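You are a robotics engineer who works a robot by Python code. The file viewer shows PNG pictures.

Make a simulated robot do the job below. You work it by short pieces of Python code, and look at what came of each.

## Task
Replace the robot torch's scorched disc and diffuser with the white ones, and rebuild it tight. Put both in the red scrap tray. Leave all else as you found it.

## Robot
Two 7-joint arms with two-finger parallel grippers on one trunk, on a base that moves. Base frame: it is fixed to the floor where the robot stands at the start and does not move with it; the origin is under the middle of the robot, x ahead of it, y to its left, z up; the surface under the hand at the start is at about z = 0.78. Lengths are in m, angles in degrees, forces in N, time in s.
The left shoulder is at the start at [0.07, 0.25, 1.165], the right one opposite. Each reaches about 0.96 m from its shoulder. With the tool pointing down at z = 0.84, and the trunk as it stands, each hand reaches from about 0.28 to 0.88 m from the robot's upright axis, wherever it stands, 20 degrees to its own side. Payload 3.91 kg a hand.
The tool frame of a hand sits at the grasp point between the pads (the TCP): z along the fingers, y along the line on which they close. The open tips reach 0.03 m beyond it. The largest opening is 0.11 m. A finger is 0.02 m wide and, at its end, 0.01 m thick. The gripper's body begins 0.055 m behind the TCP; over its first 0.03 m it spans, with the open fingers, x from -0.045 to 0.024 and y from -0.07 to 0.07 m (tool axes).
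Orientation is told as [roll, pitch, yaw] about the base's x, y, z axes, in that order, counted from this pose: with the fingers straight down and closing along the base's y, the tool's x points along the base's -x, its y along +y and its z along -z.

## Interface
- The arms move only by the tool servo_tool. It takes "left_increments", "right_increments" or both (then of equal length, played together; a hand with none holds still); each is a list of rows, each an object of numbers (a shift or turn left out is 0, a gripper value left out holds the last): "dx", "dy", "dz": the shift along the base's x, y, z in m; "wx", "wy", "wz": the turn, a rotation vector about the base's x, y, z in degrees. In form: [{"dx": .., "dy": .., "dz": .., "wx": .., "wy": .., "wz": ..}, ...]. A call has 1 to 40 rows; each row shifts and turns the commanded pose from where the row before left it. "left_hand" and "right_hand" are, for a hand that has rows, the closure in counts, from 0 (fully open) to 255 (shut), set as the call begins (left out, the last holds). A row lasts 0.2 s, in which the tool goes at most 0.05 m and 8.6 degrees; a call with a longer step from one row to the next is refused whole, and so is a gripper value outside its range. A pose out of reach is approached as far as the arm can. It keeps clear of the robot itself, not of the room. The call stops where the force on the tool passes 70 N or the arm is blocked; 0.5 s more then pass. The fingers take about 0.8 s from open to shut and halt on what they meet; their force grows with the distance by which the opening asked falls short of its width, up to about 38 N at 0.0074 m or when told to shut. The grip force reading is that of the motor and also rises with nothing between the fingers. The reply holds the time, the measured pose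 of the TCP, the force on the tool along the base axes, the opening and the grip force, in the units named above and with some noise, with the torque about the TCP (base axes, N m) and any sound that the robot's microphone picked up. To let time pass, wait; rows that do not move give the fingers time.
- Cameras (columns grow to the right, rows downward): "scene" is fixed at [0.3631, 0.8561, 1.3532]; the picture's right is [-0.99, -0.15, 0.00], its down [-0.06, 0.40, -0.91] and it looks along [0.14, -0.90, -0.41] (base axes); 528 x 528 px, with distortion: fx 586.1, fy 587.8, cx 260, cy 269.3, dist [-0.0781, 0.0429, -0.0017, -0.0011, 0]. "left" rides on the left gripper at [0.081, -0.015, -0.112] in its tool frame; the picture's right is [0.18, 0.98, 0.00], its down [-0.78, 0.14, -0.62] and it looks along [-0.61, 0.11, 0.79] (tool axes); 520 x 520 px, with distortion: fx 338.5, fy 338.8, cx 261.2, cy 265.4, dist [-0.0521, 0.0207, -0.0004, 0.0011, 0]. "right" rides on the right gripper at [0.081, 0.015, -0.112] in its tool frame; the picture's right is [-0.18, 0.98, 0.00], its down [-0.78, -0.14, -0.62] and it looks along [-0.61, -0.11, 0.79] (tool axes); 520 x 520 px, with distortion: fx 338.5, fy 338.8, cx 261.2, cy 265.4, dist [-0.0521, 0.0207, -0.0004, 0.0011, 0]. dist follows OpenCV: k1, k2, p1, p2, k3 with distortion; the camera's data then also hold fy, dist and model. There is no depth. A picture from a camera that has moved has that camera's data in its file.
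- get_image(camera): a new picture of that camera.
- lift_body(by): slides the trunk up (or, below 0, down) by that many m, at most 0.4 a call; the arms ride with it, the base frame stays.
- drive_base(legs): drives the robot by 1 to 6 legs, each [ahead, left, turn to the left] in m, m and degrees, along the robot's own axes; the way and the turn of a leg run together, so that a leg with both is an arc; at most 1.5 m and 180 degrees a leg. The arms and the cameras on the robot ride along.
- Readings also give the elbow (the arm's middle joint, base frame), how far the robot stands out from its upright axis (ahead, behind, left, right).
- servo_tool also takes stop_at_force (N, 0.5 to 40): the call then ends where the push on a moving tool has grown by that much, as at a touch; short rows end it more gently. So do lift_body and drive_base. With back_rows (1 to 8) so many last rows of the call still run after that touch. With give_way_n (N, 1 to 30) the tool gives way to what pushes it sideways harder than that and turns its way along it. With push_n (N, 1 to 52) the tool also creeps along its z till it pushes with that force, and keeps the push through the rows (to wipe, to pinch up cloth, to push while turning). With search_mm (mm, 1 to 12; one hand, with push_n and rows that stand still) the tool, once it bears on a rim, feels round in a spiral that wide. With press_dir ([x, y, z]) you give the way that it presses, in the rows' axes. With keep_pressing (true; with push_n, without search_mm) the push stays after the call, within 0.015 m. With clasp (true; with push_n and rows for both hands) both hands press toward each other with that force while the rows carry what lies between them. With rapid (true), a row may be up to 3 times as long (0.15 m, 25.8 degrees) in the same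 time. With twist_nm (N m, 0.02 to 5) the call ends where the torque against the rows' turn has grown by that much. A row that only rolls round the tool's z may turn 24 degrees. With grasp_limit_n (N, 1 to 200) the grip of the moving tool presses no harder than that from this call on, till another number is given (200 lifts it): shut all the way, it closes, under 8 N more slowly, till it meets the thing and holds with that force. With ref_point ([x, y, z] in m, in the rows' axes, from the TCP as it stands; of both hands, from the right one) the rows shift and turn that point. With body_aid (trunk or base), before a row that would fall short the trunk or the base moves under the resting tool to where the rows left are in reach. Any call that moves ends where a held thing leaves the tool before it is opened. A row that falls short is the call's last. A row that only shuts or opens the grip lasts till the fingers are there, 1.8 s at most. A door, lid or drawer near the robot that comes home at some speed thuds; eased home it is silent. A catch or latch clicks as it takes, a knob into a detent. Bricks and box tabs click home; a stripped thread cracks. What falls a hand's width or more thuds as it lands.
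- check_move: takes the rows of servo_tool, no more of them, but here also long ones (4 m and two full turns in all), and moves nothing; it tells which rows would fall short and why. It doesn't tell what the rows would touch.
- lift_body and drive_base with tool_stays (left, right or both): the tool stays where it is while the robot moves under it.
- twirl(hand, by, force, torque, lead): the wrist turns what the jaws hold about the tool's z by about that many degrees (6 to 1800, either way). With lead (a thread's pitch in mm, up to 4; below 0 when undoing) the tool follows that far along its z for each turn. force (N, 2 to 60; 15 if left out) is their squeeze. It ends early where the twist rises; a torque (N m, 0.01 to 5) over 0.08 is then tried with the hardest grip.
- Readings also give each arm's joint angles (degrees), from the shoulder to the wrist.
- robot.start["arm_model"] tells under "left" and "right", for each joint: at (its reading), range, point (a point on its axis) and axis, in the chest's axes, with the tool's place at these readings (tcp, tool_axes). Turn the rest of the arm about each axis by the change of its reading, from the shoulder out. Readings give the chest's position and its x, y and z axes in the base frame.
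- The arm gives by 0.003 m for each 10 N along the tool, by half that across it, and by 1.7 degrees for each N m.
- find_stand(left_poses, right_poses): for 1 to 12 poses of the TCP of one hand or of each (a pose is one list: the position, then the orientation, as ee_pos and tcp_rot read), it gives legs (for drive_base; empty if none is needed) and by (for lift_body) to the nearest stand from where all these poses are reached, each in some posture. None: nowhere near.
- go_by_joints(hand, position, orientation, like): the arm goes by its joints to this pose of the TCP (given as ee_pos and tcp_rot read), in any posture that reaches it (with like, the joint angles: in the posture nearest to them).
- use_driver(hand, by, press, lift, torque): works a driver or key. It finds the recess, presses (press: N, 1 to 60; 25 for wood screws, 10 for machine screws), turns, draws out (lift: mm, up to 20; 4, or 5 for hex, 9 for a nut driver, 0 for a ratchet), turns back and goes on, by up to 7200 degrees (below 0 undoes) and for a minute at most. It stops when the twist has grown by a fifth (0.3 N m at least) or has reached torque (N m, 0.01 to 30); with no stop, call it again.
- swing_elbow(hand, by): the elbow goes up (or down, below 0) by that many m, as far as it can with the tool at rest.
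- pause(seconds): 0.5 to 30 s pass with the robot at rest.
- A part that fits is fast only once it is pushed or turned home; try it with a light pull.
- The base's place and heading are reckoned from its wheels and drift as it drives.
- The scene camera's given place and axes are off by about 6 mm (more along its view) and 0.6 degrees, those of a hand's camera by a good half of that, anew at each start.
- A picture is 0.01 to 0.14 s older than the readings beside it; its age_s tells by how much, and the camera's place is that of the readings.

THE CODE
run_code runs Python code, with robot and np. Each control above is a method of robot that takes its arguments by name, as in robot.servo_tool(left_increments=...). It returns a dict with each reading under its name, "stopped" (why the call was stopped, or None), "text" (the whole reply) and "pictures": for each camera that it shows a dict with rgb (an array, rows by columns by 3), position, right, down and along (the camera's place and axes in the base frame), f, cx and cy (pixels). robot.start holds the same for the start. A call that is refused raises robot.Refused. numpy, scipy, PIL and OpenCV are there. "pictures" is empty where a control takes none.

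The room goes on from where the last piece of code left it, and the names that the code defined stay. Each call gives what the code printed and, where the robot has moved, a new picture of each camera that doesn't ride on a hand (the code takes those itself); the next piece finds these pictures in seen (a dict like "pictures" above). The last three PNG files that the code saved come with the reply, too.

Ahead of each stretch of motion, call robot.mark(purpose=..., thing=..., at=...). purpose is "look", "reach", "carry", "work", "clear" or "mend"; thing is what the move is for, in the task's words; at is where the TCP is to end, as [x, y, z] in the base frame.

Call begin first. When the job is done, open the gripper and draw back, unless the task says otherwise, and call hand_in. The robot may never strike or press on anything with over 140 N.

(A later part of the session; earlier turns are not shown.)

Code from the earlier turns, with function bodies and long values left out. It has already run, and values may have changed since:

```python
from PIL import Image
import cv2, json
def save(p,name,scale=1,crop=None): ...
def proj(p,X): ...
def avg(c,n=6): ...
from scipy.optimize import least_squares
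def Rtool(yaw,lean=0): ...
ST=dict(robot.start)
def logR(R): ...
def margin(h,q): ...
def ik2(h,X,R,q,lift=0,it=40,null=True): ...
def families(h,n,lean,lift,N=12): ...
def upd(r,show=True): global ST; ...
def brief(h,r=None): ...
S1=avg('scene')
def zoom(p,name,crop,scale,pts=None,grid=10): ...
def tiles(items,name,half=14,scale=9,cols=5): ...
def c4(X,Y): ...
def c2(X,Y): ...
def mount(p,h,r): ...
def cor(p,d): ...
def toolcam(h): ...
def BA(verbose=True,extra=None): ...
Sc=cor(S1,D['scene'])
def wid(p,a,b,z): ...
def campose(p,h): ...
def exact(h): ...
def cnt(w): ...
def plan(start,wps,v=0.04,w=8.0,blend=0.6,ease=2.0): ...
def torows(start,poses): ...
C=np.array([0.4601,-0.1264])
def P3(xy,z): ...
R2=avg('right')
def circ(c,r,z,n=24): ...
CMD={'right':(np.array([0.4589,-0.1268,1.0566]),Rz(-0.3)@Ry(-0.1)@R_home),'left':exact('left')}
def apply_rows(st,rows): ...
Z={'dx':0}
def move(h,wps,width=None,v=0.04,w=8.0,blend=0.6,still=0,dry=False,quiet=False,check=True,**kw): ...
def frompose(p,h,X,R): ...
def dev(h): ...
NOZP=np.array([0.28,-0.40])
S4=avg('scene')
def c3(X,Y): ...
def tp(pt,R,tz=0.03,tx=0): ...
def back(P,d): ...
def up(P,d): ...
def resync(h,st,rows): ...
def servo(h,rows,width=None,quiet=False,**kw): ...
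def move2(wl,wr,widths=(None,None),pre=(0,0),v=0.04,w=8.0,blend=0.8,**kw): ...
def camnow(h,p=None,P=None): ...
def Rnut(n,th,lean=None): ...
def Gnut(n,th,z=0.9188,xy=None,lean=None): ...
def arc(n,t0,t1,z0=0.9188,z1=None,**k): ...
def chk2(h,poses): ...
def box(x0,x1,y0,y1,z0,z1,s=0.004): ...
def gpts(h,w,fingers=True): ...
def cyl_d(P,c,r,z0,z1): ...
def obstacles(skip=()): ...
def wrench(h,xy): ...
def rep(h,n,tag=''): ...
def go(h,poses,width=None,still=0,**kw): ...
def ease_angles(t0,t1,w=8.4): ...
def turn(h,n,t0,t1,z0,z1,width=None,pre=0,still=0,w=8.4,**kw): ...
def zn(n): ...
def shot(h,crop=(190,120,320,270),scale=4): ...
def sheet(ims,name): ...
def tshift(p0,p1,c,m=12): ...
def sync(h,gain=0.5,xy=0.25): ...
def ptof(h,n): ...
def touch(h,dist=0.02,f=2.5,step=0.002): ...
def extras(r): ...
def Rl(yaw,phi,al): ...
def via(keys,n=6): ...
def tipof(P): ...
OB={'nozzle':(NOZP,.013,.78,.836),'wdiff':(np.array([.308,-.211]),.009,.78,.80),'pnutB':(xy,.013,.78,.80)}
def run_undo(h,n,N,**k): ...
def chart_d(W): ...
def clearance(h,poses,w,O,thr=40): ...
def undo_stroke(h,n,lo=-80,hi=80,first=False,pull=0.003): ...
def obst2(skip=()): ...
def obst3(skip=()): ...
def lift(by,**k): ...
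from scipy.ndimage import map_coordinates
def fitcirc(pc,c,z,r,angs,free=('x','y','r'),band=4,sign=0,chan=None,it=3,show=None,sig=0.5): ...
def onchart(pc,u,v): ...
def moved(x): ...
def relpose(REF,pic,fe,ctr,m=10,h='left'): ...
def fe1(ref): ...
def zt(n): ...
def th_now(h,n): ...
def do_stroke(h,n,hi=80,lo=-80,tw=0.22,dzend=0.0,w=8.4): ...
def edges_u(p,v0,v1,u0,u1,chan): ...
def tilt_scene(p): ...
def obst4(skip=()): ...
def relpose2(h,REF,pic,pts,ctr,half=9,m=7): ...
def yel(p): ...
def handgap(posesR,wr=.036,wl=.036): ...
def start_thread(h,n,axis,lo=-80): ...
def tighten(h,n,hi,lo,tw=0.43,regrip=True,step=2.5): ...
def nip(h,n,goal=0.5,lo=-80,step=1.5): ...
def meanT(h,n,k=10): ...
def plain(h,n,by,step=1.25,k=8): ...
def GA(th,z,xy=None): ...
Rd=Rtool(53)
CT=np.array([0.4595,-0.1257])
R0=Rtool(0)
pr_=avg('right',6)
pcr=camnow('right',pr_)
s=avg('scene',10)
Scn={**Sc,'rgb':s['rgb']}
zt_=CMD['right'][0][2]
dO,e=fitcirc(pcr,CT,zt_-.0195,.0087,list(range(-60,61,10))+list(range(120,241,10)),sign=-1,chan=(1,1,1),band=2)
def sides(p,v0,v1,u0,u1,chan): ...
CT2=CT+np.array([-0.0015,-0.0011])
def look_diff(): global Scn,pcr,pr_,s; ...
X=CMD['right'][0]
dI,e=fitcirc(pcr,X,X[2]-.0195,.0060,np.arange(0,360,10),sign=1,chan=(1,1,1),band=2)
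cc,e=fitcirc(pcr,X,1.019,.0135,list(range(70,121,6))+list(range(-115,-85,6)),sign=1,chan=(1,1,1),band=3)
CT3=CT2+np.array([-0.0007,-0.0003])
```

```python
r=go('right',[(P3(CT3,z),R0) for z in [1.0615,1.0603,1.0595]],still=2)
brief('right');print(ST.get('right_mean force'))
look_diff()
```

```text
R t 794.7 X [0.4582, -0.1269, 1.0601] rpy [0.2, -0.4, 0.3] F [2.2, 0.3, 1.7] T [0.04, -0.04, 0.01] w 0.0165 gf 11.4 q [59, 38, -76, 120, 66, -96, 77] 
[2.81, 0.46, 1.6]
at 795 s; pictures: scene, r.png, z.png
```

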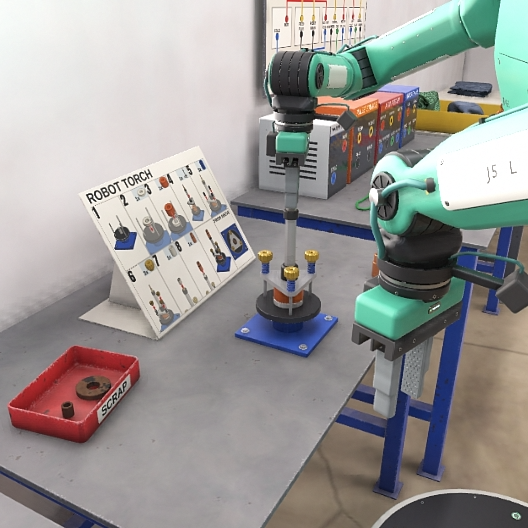

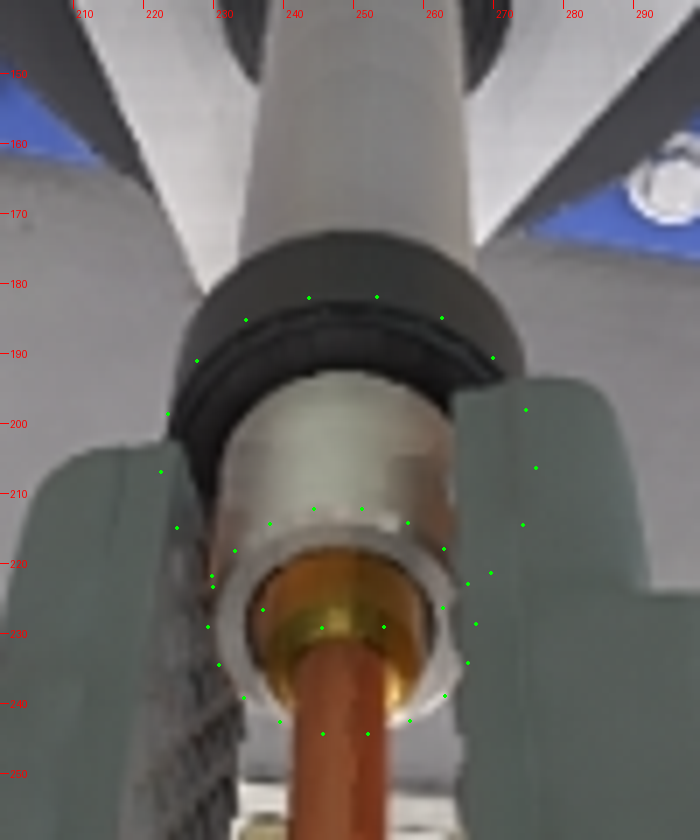

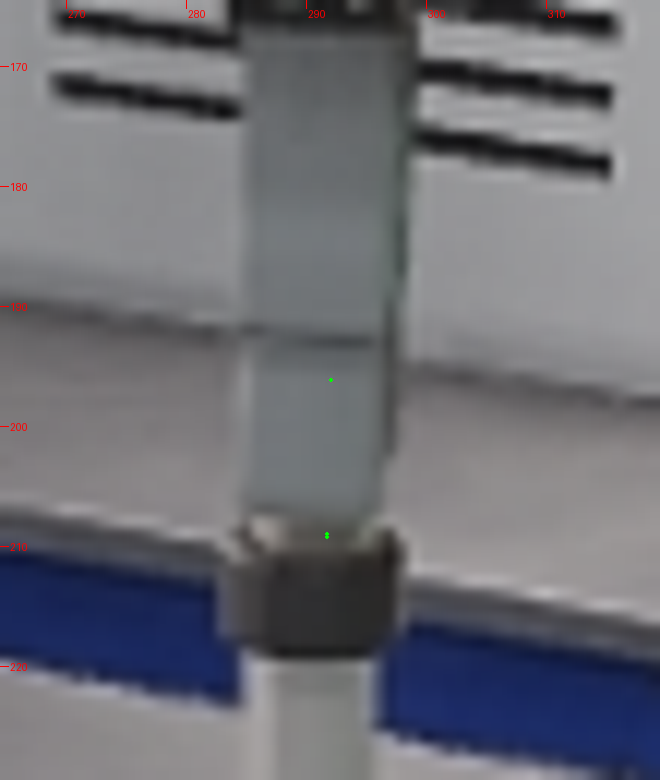

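```python
robot.mark(purpose='clear',thing='white diffuser',at=[0.4573,-0.1271,1.13])
r=servo('right',[Z]*2,width=0.045)
pr_=avg('right',6);pcr=camnow('right',pr_);s=avg('scene',10)
zoom(pcr,'r.png',(200,140,300,260),7,None,10)
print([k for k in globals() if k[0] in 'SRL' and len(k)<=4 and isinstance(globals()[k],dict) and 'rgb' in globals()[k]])
sheet([zoom(q,None,(275,170,310,225),10,None,10) for q in (S1,S4,s)],'z.png')
```

```text
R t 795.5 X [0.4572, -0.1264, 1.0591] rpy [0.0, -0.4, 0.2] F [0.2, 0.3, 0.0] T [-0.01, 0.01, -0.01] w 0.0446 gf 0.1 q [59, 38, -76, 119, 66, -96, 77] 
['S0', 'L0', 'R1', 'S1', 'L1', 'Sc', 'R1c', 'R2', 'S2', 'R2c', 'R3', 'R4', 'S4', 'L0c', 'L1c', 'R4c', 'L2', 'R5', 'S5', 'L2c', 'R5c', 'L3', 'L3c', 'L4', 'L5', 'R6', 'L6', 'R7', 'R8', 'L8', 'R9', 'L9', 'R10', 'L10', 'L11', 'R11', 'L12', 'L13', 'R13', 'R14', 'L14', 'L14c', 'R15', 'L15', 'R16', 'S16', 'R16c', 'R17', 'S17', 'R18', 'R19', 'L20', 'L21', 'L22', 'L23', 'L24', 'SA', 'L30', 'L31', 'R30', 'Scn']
at 796 s; pictures: scene, r.png, z.png
```

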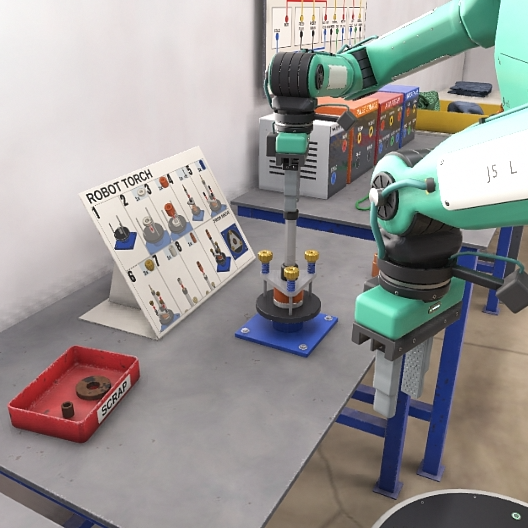

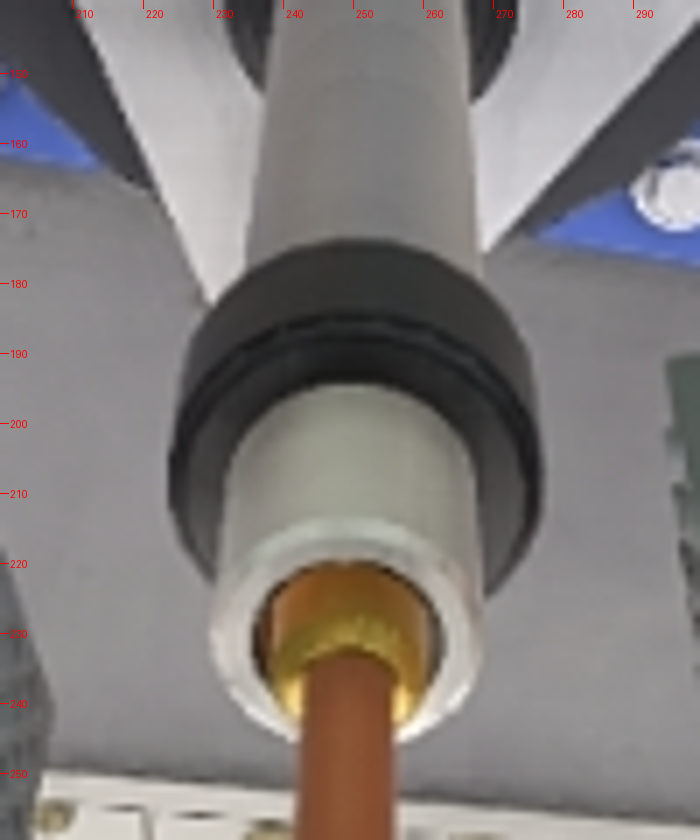

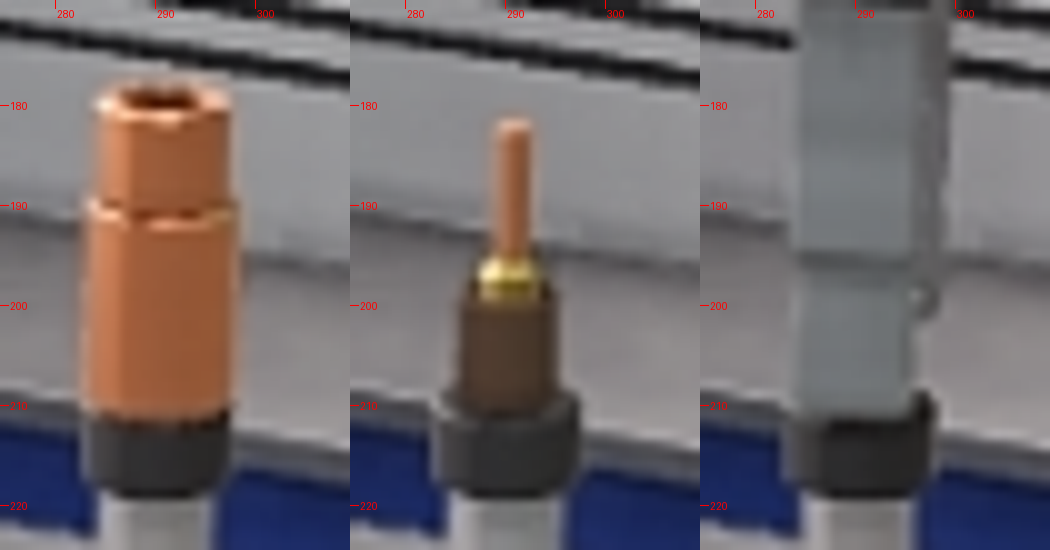

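```python
sync('right',0.5,0.5)
X=CMD['right'][0]
wp=[(X+[-0.03,0,0.012],R0,0.02),(np.array([0.365,-0.19,1.05]),Rtool(14),0.04),(P3(NOZP,0.915)+[0.004,0.01,0],Rd,0.045),(P3(NOZP,0.876),Rd,0.025)]
plr=plan(CMD['right'],wp,0.04,8,0.8);O={**obstacles(),'basedisc':(C,.064,.78,.85),'nozzle':OB['nozzle'],'wd':(C,.009,1.02,1.04)}
cl_=clearance('right',plr,.045,O,thr=100);print(len(plr),cl_)
assert min(cl_.values())>6
robot.mark(purpose='reach',thing='copper nozzle',at=[float(NOZP[0]),float(NOZP[1]),0.8145])
r=move('right',wp,blend=0.8)
pr_=avg('right',6);pcr=camnow('right',pr_);s=avg('scene',10)
zoom(pcr,'r.png',(190,120,310,260),7,np.vstack([proj(pcr,circ(NOZP,.013,.78,18)),proj(pcr,circ(NOZP,.0115,.835,18))]),10)
sheet([zoom(q,None,(275,170,310,225),10,None,10) for q in (S1,S4,s)],'z.png')
```

```text
14 {'tube': 24.1, 'collar': 12.4, 'tip': 17.1, 'nutB': 92.0, 'nutC': 100.0, 'nozzle': 13.8, 'wd': 13.1, 'table': 66.0}
R t 798.9 X [0.2796, -0.4, 0.8766] rpy [0.2, 0.0, 53.0] F [-0.3, 0.6, -0.3] T [0.02, 0.0, -0.02] w 0.0446 gf 0.0 q [38, 79, -95, 122, 44, -52, 7] 
   cmd [ 0.28  -0.4    0.876] [ 0.  0. 53.] read-cmd [-0.4 -0.   0.6] cam-cmd [ 0.8 -0.4 -0.6] rot [0.12 0.16 0.  ] [0.19 0.04 0.03]
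at 799 s; pictures: scene, r.png, z.png
```

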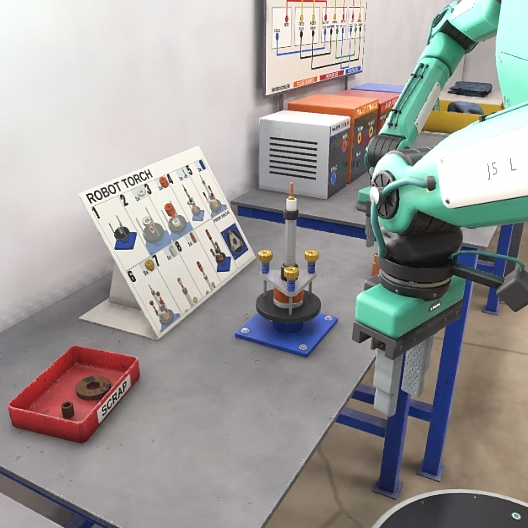

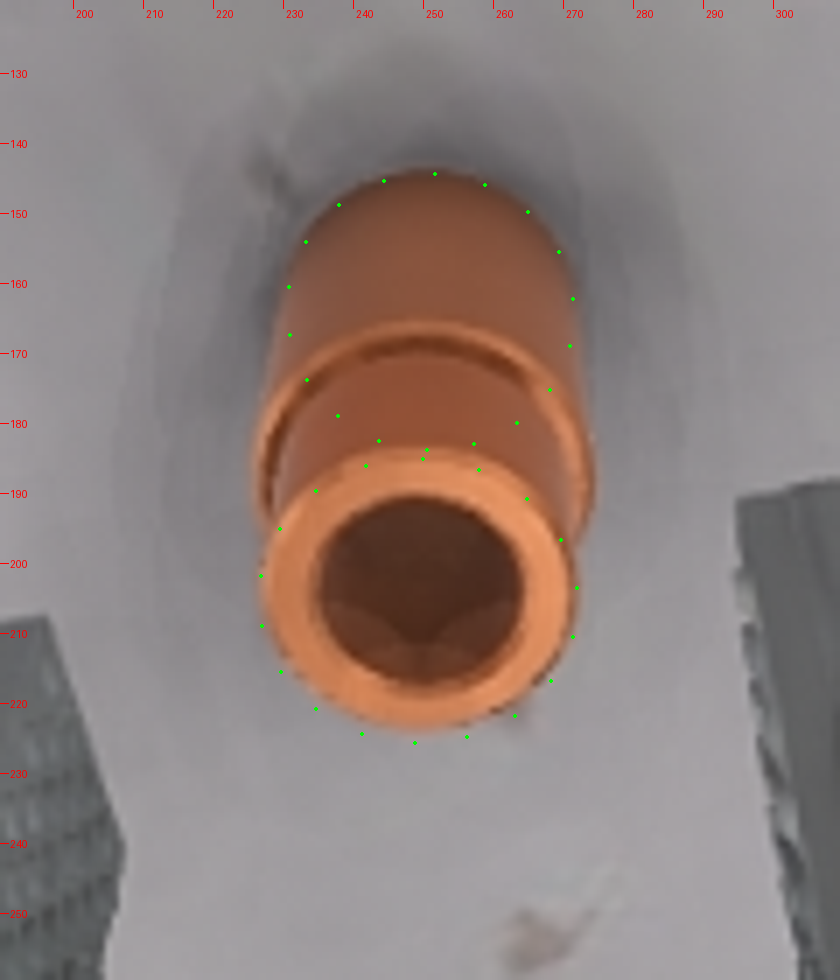

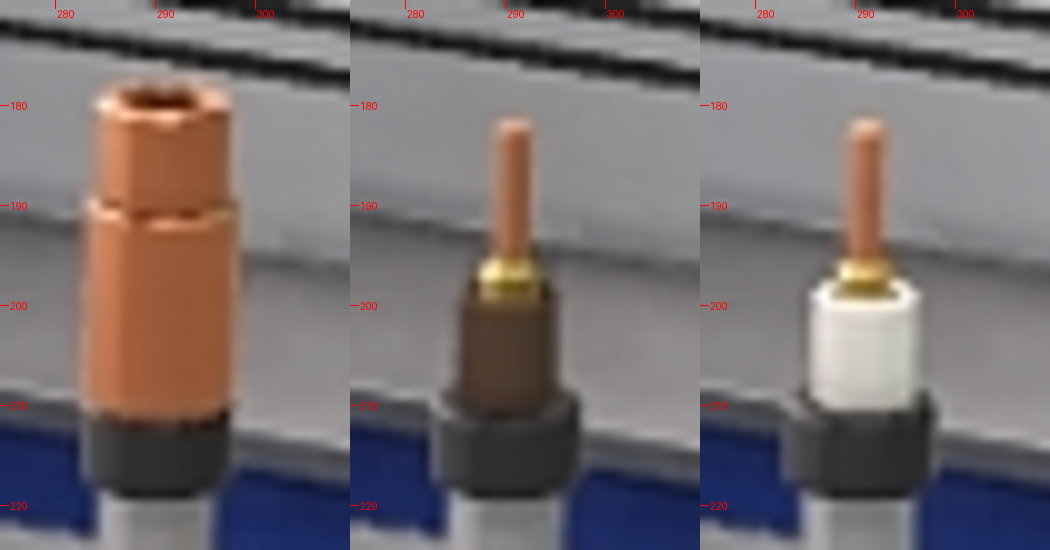

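```python
S_wd=s
o,e=fitcirc(pcr,NOZP,0.834,.0115,np.arange(0,360,10),band=2.5,show=None);print(o.round(4),e)
b,e=fitcirc(pcr,NOZP,0.78,.013,np.arange(233-70,233+71,8),free=('x','y'),band=2.5);print(b.round(4),e)
NP=(o[:2]+b[:2])/2;assert np.linalg.norm(NP-NOZP)<0.002
r=move('right',[(P3(NP,0.85),Rd,0.02),(P3(NP,0.8195),Rd,0.015)])
r=servo('right',[Z],width=0,grasp_limit_n=200)
pr_=avg('right',6);pcr=camnow('right',pr_);Ng=pcr
zoom(pcr,'r.png',(190,160,310,300),7,np.vstack([proj(pcr,circ(NP,.013,.78,18)),proj(pcr,circ(NP,.0115,.834,18))]),10)
```

```text
[ 0.2796 -0.4002  0.834   0.0115] 0.19
[ 0.2798 -0.4005  0.78    0.013 ] 0.15
R t 800.3 X [0.28, -0.4017, 0.8187] rpy [0.3, -0.1, 52.9] F [-0.1, -0.2, 0.1] T [-0.02, -0.04, -0.01] w 0.0446 gf 0.1 q [34, 73, -96, 114, 41, -47, 9] 
   cmd [ 0.2797 -0.4004  0.8195] [ 0.  0. 53.] read-cmd [ 0.3 -1.3 -0.8] cam-cmd [-0.  -0.6 -0.1] rot [ 0.26  0.18 -0.1 ] [0.22 0.14 0.02]
R t 800.9 X [0.2799, -0.4022, 0.8192] rpy [0.3, 0.0, 53.0] F [-0.1, -0.2, 0.2] T [-0.01, -0.02, -0.03] w 0.0253 gf 37.8 q [34, 73, -96, 114, 41, -47, 9]
at 801 s; pictures: scene, r.png
```

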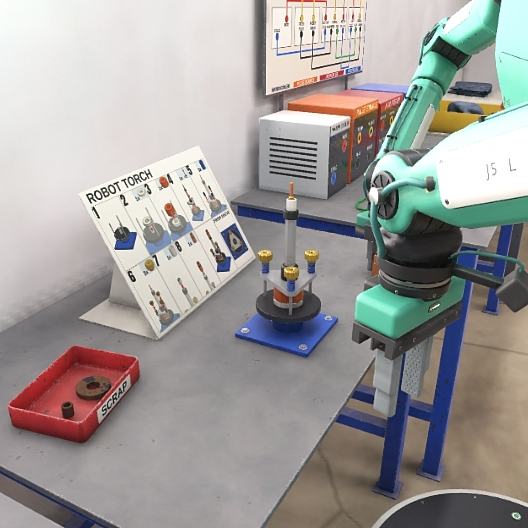

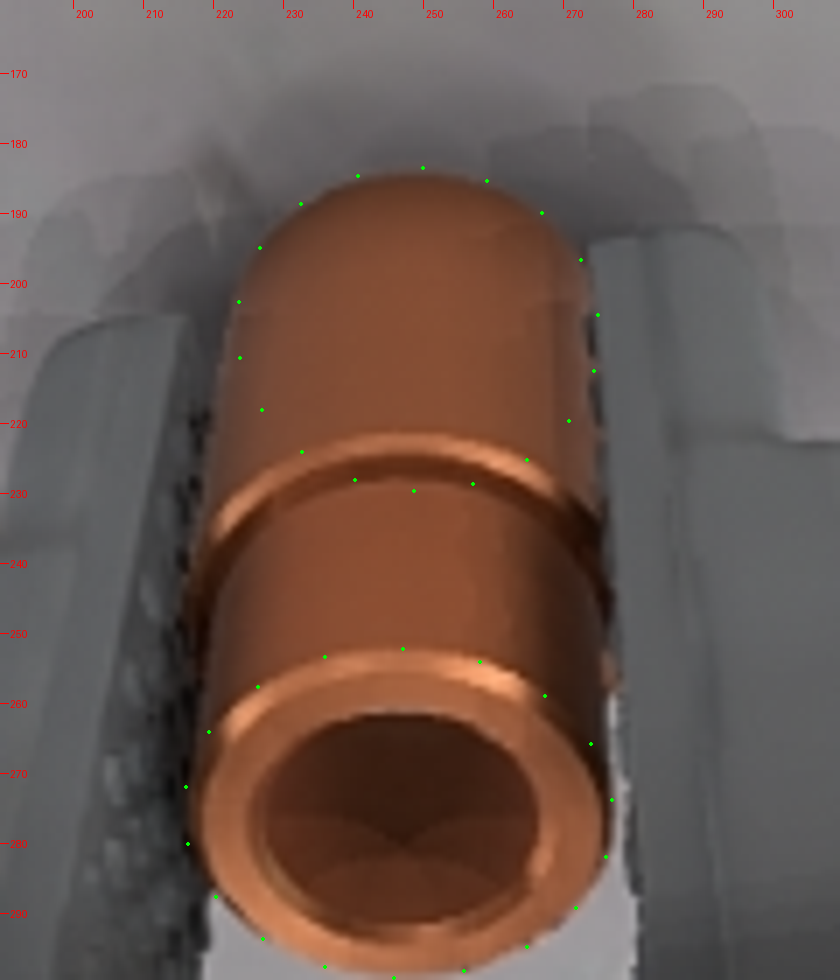

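```python
CN=np.array([0.4584,-0.1269])
wp=[(P3(NP,0.86),Rd,0.025),(np.array([0.335,-0.29,1.05]),Rtool(25),0.045),(np.array([0.41,-0.18,1.137]),Rtool(5),0.04),(P3(CN,1.137),R0,0.025),(P3(CN,1.122),R0,0.01)]
plr=plan(CMD['right'],wp,0.04,8,0.8);print(len(plr),clearance('right',plr[2:],.0253,{**obstacles(),'basedisc':(C,.064,.78,.85)},thr=100))
print(min(cyl_d(np.array([p[0]-[0,0,.0395]]),C,.018,.9,1.073)[0] for p in plr))
robot.mark(purpose='carry',thing='copper nozzle onto the torch',at=[0.4584,-0.1269,1.06])
r=move('right',wp,blend=0.8)
def look_noz():
    global pr_,pcr,s,Scn
    pr_=avg('right',6);pcr=camnow('right',pr_);s=avg('scene',10);Scn={**Sc,'rgb':s['rgb']}
    X=CMD['right'][0]
    zoom(pcr,'r.png',(195,120,305,310),5,np.vstack([proj(pcr,circ(X[:2],.0135,1.019,18)),proj(pcr,circ(X[:2],.013,X[2]-.0395,18)),proj(pcr,circ(X[:2],.0115,X[2]+.0145,18))]),10)
    zoom(Scn,'z.png',(265,160,320,230),12,np.vstack([proj(Scn,P3(X[:2],z)) for z in (1.021,1.045,X[2]-.0395)]),10)
look_noz()
X=CMD['right'][0]
cc,e=fitcirc(pcr,X,1.019,.0135,list(range(50,121,6))+list(range(-110,-80,6)),sign=1,chan=(1,1,1),band=3);print('collar',cc.round(5),e)
nb,e=fitcirc(pcr,X,X[2]-.0395,.013,np.arange(115,246,6),free=('x','y'),band=2.5);print('nozzle foot',nb.round(5),e)
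nt,e=fitcirc(pcr,X,X[2]+.0145,.0075,np.arange(0,360,10),band=2.5,sign=1,chan=(1,1,1));print('nozzle mouth',nt.round(5),e)
for nm,(v0,v1,ch) in {'tip':(184,194,(1,-.3,-.7)),'diff':(201,207,(1,1,1)),'noz':(174,176,(1,-.3,-.7))}.items():
    a,b=sides(s,v0,v1,279,303,ch);print('scene',nm,round(a,2),round(b,2),round((a+b)/2,2))
for z in (1.085,1.058,1.03): print(z,proj(Scn,P3(CT,z)))
```

```text
18 {'tube': 82.0, 'collar': 70.0, 'tip': 20.3, 'table': 59.8}
0.009500000000000064
R t 804.8 X [0.4591, -0.1269, 1.1211] rpy [0.0, 0.0, 0.1] F [0.3, -0.5, -2.2] T [0.0, 0.01, -0.01] w 0.0253 gf 38.1 q [66, 38, -75, 122, 74, -99, 79] 
   cmd [ 0.4584 -0.1269  1.122 ] [0. 0. 0.] read-cmd [ 0.7  0.  -0.9] cam-cmd [ 0.6  0.3 -0.2] rot [0.  0.  0.1] [-0.01 -0.16  0.15]
collar [ 0.4584 -0.1264  1.019   0.0135] 0.11
nozzle foot [ 0.4588 -0.127   1.0825  0.013 ] 0.12
nozzle mouth [ 0.4585 -0.1267  1.1365  0.0074] 0.09
scene tip 289.38 292.76 291.07
scene diff 285.62 296.02 290.82
scene noz 283.3 298.72 291.01
1.085 [[291.2788 173.9978]]
1.058 [[290.9294 189.174 ]]
1.03 [[290.5707 204.5849]]
at 805 s; pictures: scene, r.png, z.png
```

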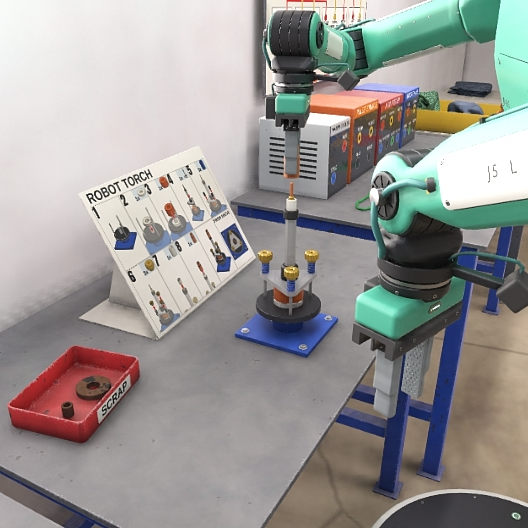

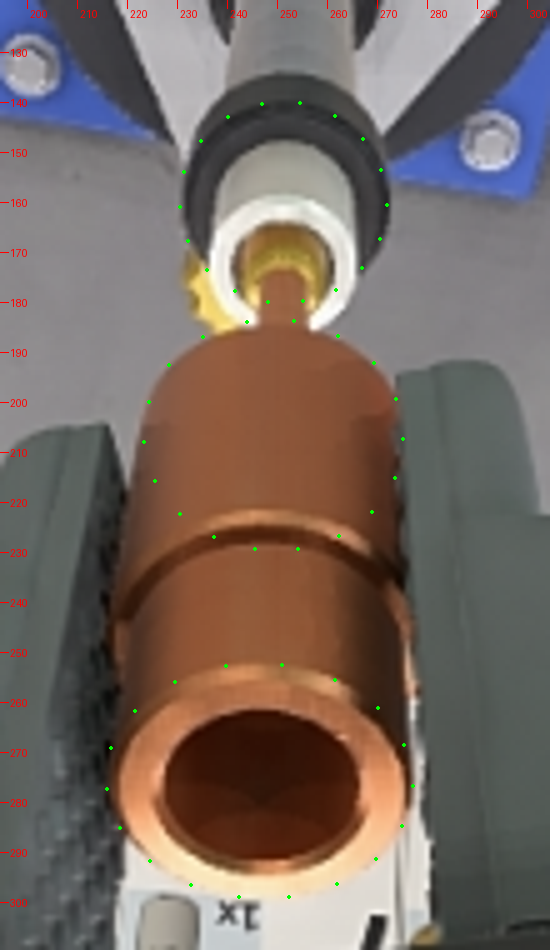

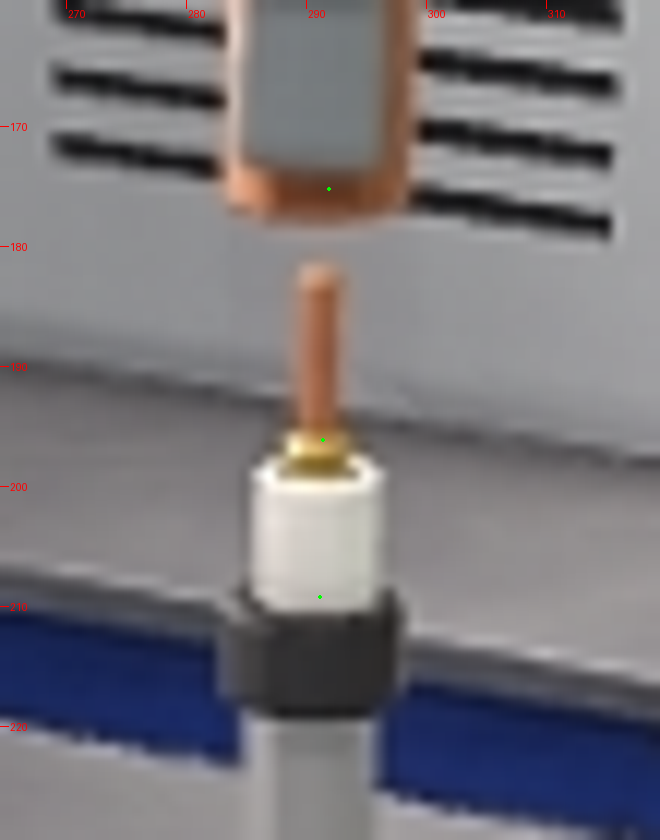

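```python
CN2=CN+np.array([-0.0006,0.00045])
zs=[1.119,1.115,1.110,1.105,1.100,1.095,1.090,1.086,1.083,1.0805,1.078,1.0755,1.073,1.0705,1.068,1.066,1.064,1.0625,1.061,1.060,1.059,1.058,1.057]
r=go('right',[(P3(CN2,z),R0) for z in zs],stop_at_force=4)
brief('right');dev('right');print([l for l in r['text'].split('\n') if 'sound' in l or 'heard' in l or 'click' in l])
look_noz()
```

```text
>> ['heard: snap', "stopped in row 21 (right hand): the force on the tool changed by as much as was asked; the commanded pose now lies on the row's line, as far along as the tool got"]
R t 809.4 X [0.4584, -0.1257, 1.0608] rpy [0.1, 0.0, 0.1] F [-2.5, 1.8, -2.6] T [0.0, -0.06, 0.03] w 0.0253 gf 38.1 q [61, 39, -78, 119, 67, -95, 77] STOP:stopped in row 21 (right hand): the force on the tool changed by as much as was asked; the commanded pose now lies on the row's line, as far along as the tool got
   cmd [ 0.4578 -0.1265  1.0608] [-0.  0. -0.] read-cmd [0.6 0.8 0. ] cam-cmd [-0.6 -0.7  0. ] rot [0.1 0.  0.1] [ 0.09 -0.03  0.05]
['heard: snap']
at 809 s; pictures: scene, r.png, z.png
```

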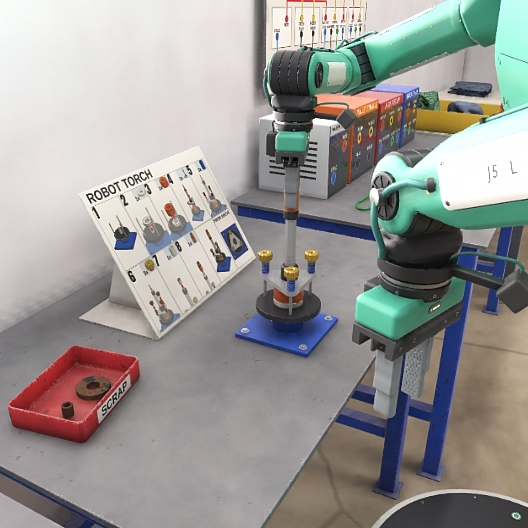

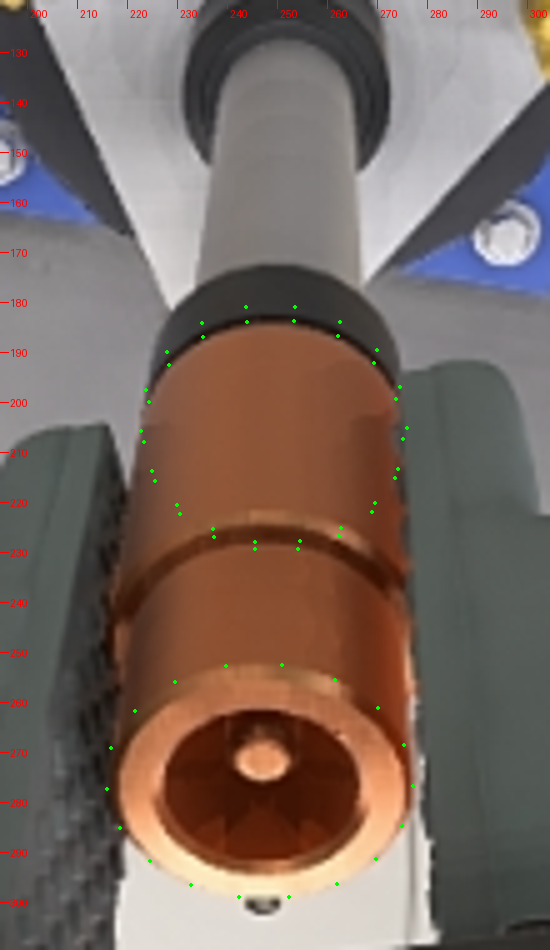

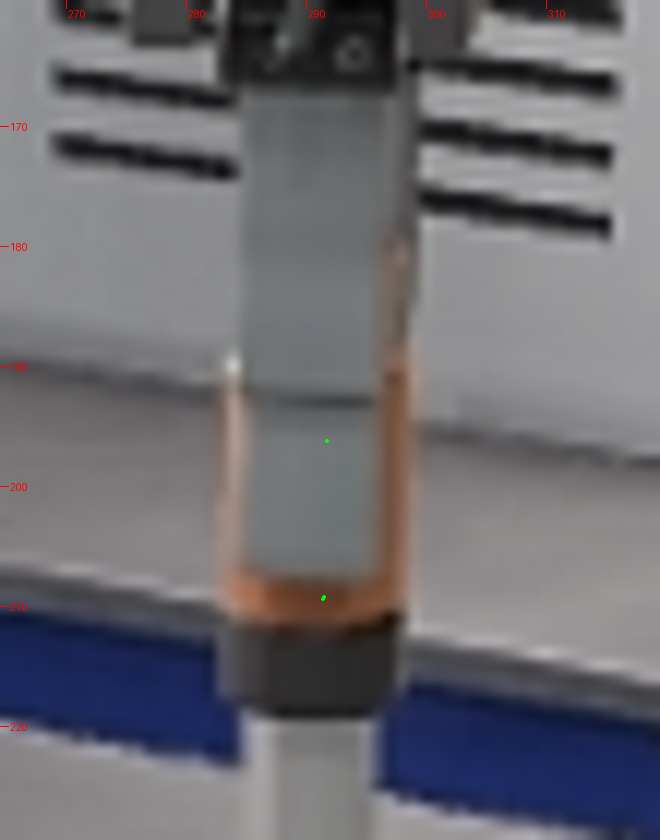

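```python
robot.mark(purpose='work',thing='copper nozzle, pressed home and tried with a light pull',at=[0.4576,-0.1263,1.06])
CN3=CN2+np.array([-0.0003,0.0002])
r=go('right',[(P3(CN3,z),R0) for z in (1.0598,1.0586,1.0574,1.0564)],still=3)
brief('right');print(ST.get('right_mean force'))
p_press=avg('right',4);zoom(p_press,'r.png',(195,150,305,310),5,None,10)
```

```text
R t 810.9 X [0.4584, -0.1257, 1.0608] rpy [0.1, -0.1, 0.1] F [-1.3, -0.1, 7.4] T [0.03, 0.02, 0.01] w 0.0253 gf 37.7 q [61, 38, -78, 119, 67, -95, 77] 
[-1.72, 0.29, 6.49]
at 811 s; pictures: scene, r.png
```

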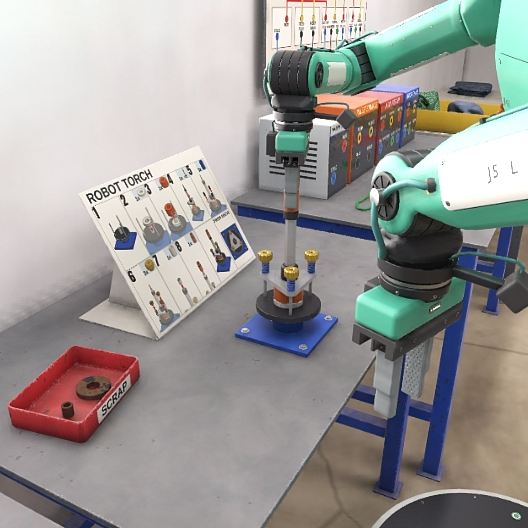

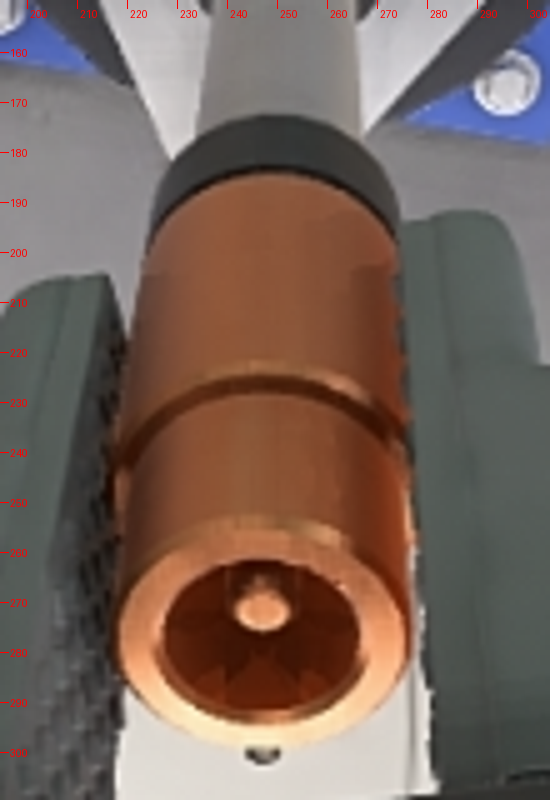

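```python
r=go('right',[(P3(CN3,z),R0) for z in (1.0549,1.0534)],still=2)
brief('right');print(ST.get('right_mean force'))
p_press2=avg('right',4)
r=go('right',[(P3(CN3,z),R0) for z in (1.0555,1.058,1.060,1.0612,1.0620)],still=3)
brief('right');print(ST.get('right_mean force'))
p_pull=avg('right',4);s=avg('scene',10)
sheet([zoom(q,None,(215,160,285,300),5,None,10) for q in (p_press,p_press2,p_pull)],'r.png')
sheet([zoom(q,None,(275,170,310,225),10,None,10) for q in (S1,s)],'z.png')
```

```text
R t 811.8 X [0.4584, -0.1257, 1.0608] rpy [0.1, -0.1, 0.1] F [-2.2, -1.8, 15.0] T [-0.01, 0.14, 0.0] w 0.0253 gf 38.6 q [61, 38, -78, 119, 67, -95, 77] 
[-2.01, -0.82, 13.76]
R t 813.5 X [0.4584, -0.1257, 1.0608] rpy [0.1, 0.0, 0.1] F [-1.1, 1.2, -7.9] T [0.07, -0.05, 0.0] w 0.0253 gf 37.8 q [61, 39, -78, 119, 67, -95, 78] 
[-1.96, 1.58, -7.46]
at 814 s; pictures: scene, r.png, z.png
```

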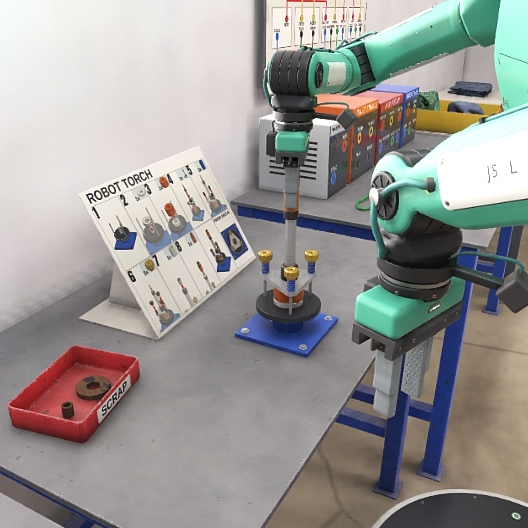

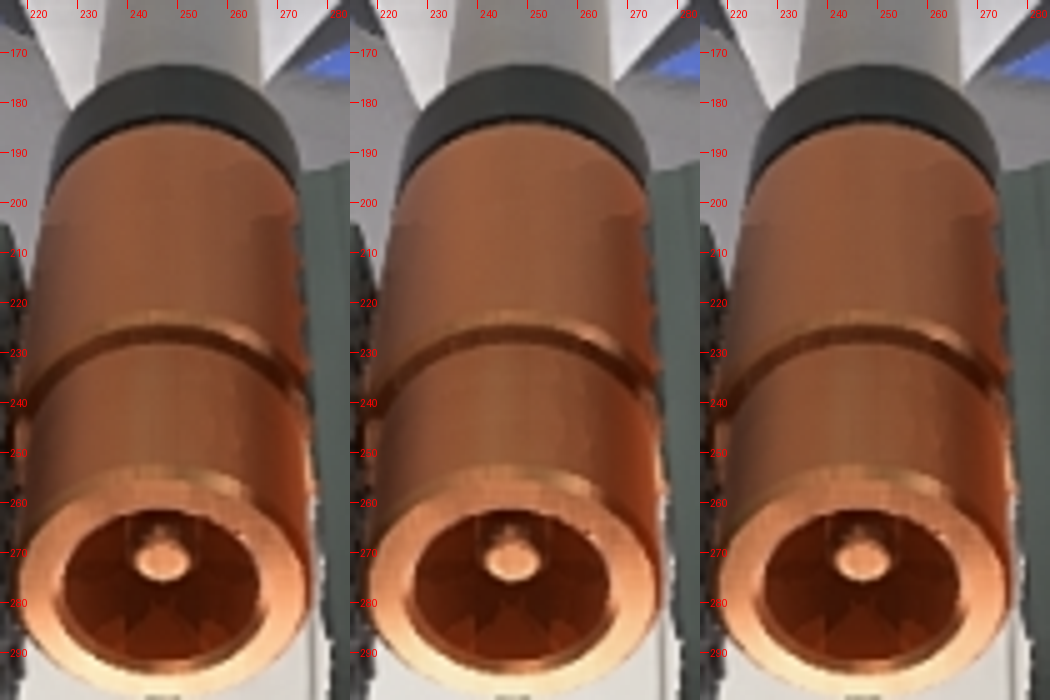

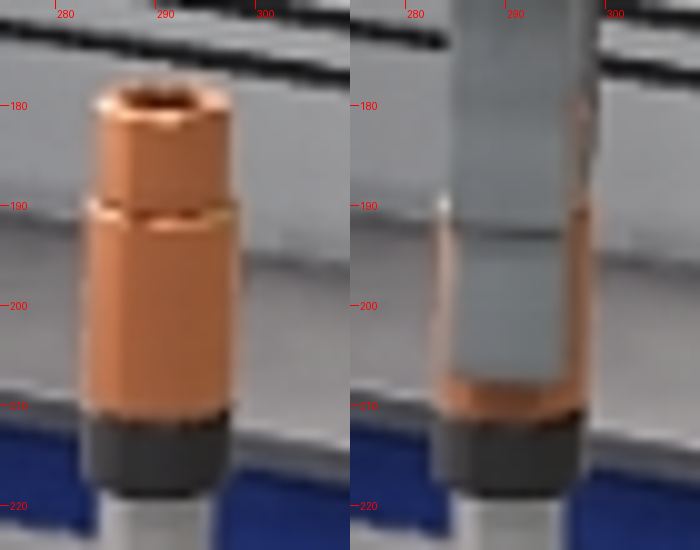

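```python
r=go('right',[(P3(CN3,z),R0) for z in (1.0602,1.0585)],still=2)
brief('right');print(ST.get('right_mean force'))
robot.mark(purpose='clear',thing='rebuilt torch',at=[0.33,-0.36,1.12])
r=servo('right',[Z]*2,width=0.06)
p_open=avg('right',6)
X=CMD['right'][0]
wp=[(X+[-0.035,0,0.012],R0,0.02),(np.array([0.36,-0.19,1.10]),R0,0.04),(np.array([0.33,-0.36,1.12]),R0,0.04)]
plr=plan(CMD['right'],wp,0.04,8,0.8);O={**obstacles(),'noz':(C,.013,1.02,1.076)}
cl_=clearance('right',plr,.06,O,thr=100);print(len(plr),cl_);assert min(cl_.values())>8
r=move('right',wp,blend=0.8)
s=avg('scene',10);save(s,'s.png',2)
sheet([zoom(q,None,(245,170,335,335),6,None,10) for q in (S1,s)],'z.png')
sheet([zoom(q,None,(195,150,305,310),5,None,10) for q in (R2,p_open)],'r.png')
print(tilt_scene(s))
```

```text
R t 814.4 X [0.4584, -0.1257, 1.0608] rpy [0.1, 0.0, 0.1] F [-2.2, -0.1, 1.7] T [0.02, 0.01, -0.01] w 0.0253 gf 37.7 q [61, 38, -78, 119, 67, -95, 77] 
[-1.88, -0.06, 0.47]
R t 815.2 X [0.459, -0.1258, 1.0599] rpy [0.1, 0.0, 0.1] F [-0.5, 0.4, -0.5] T [-0.04, 0.0, 0.0] w 0.0606 gf 0.2 q [61, 38, -78, 119, 67, -95, 77] 
11 {'tube': 28.2, 'collar': 18.2, 'tip': 24.9, 'nutB': 99.4, 'nutC': 99.0, 'noz': 16.9}
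R t 817.9 X [0.3307, -0.361, 1.122] rpy [0.2, 0.0, 0.0] F [0.4, -0.4, 0.5] T [0.01, 0.0, -0.02] w 0.0606 gf 0.1 q [56, 88, -71, 142, 77, -82, 55] 
   cmd [ 0.33 -0.36  1.12] [0. 0. 0.] read-cmd [ 0.7 -1.   2. ] cam-cmd [ 0.7 -0.8  2.8] rot [0.2 0.  0. ] [ 0.13 -0.09  0.09]
(287.48, 286.14)
at 818 s; pictures: scene, s.png, z.png, r.png
```

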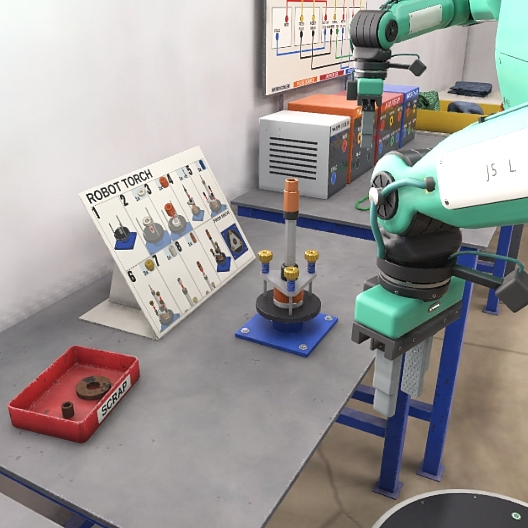

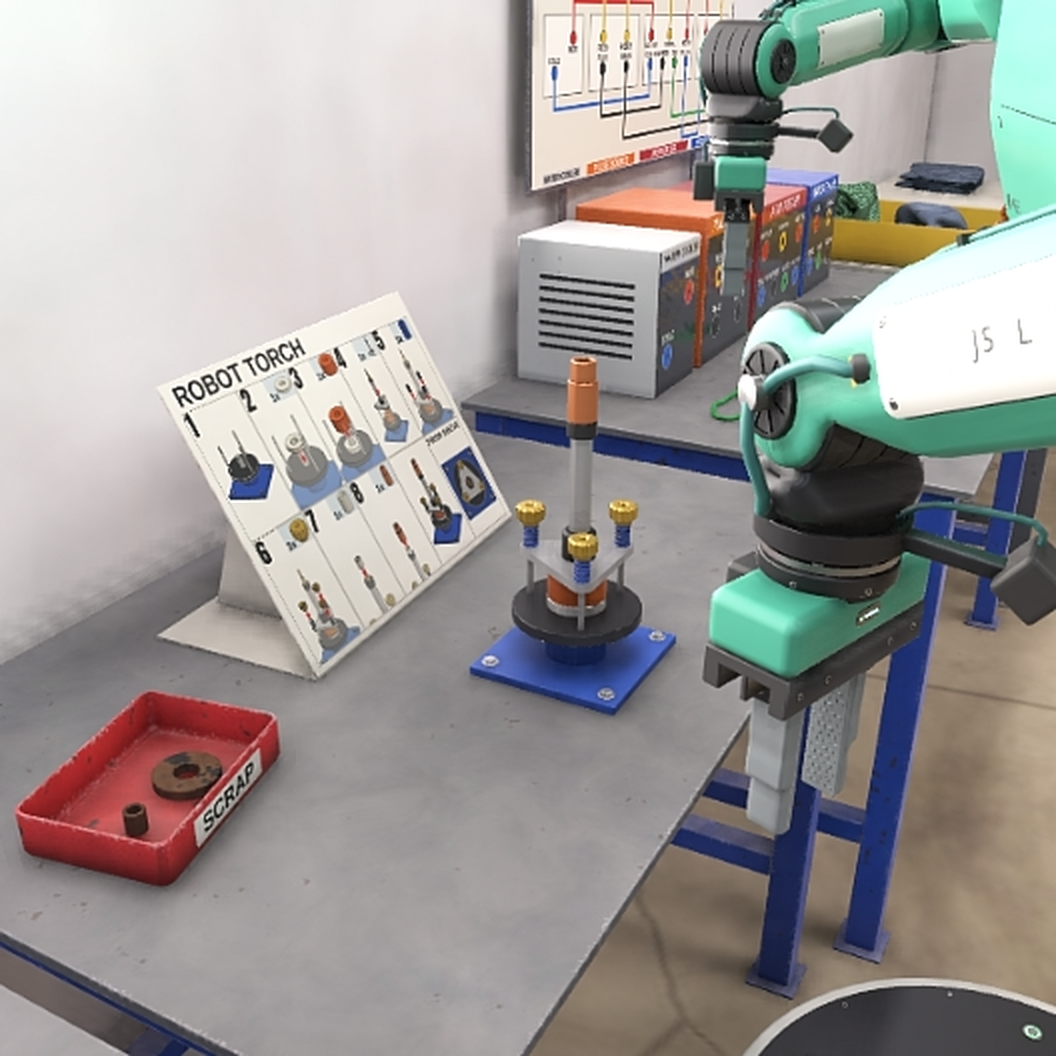

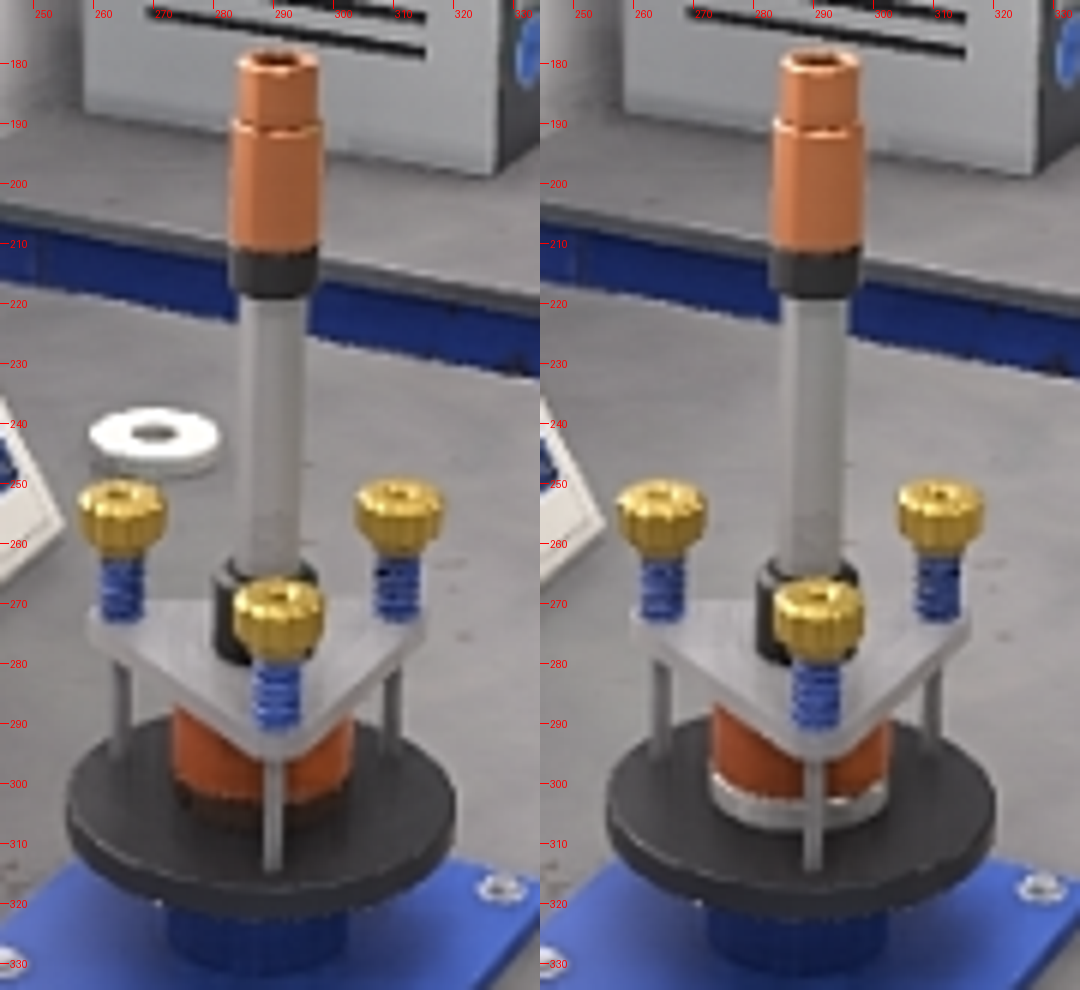

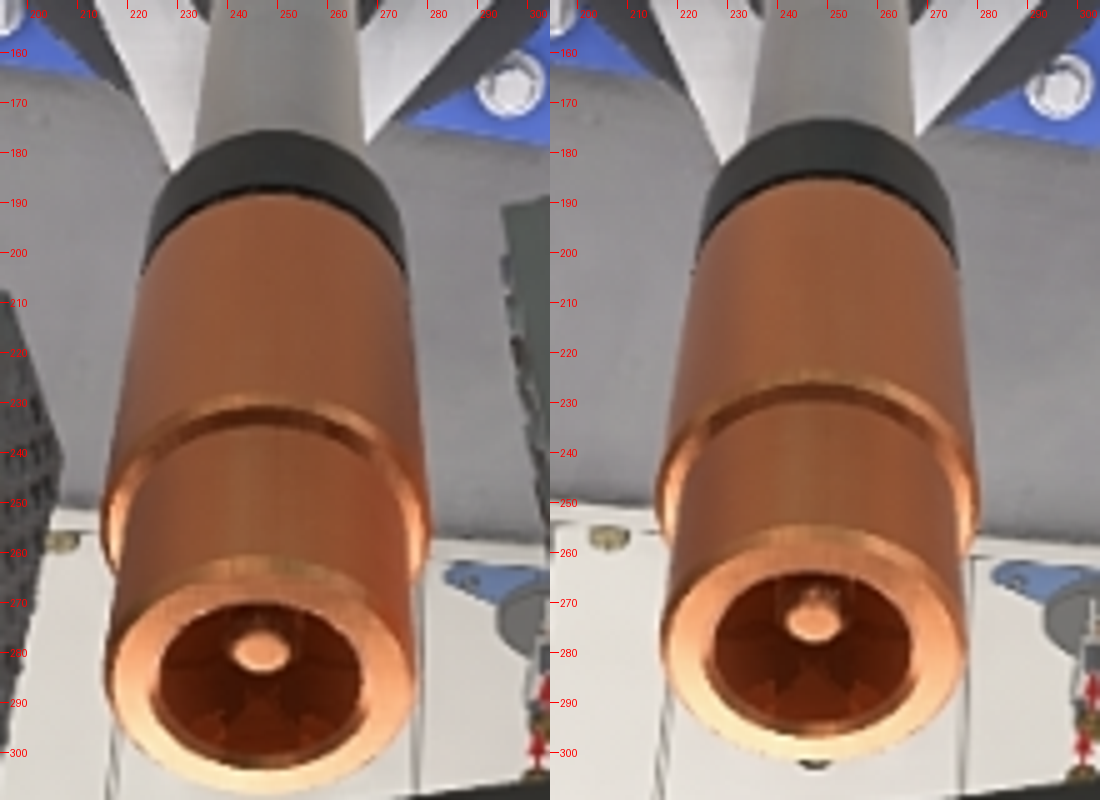

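```python
from scipy.ndimage import shift as ndshift
def subshift(a,b,box):
    A=a['rgb'].astype(float);B=b['rgb'].astype(float);u0,v0,u1,v1=box
    A=cv2.GaussianBlur(A,(0,0),.7);B=cv2.GaussianBlur(B,(0,0),.7)
    vv,uu=np.mgrid[v0:v1,u0:u1];ch=np.array([.6,.4,-1.])
    a_=(A@ch)[v0:v1,u0:u1];Bc=B@ch
    f=lambda x:(x[2]*map_coordinates(Bc,[vv+x[1],uu+x[0]],order=3)+x[3]-a_).ravel()
    return least_squares(f,[0,0,1,0],diff_step=None).x[:2].round(2)
for nm,b in {'nutA':(255,249,275,268),'nutB':(301,246,321,268),'nutC':(281,263,301,286),'nozzle':(280,175,301,215),'tray':(5,340,145,445),'chart':(85,150,250,335)}.items(): print(nm,'px shift (u,v)',subshift(S1,s,b))
A=Image.fromarray(S1['rgb']);B=Image.fromarray(s['rgb'])
d=np.abs(S1['rgb'].astype(float)-s['rgb'].astype(float)).max(2);Dm=Image.fromarray(np.clip(d*4,0,255).astype(np.uint8)).convert('RGB')
sheet([A,B,Dm],'z.png')
sheet([Image.fromarray(avg(h,2)['rgb']) for h in ('left','right')],'h.png')
zoom(s,'s.png',(0,335,150,450),6,None,None)
```

```text
nutA px shift (u,v) [-0.1  -0.07]
nutB px shift (u,v) [0.01 0.09]
nutC px shift (u,v) [-0.05  0.07]
nozzle px shift (u,v) [0.32 0.08]
tray px shift (u,v) [-0.05 -0.03]
chart px shift (u,v) [0.   0.02]
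at 818 s; pictures: z.png, h.png, s.png
```

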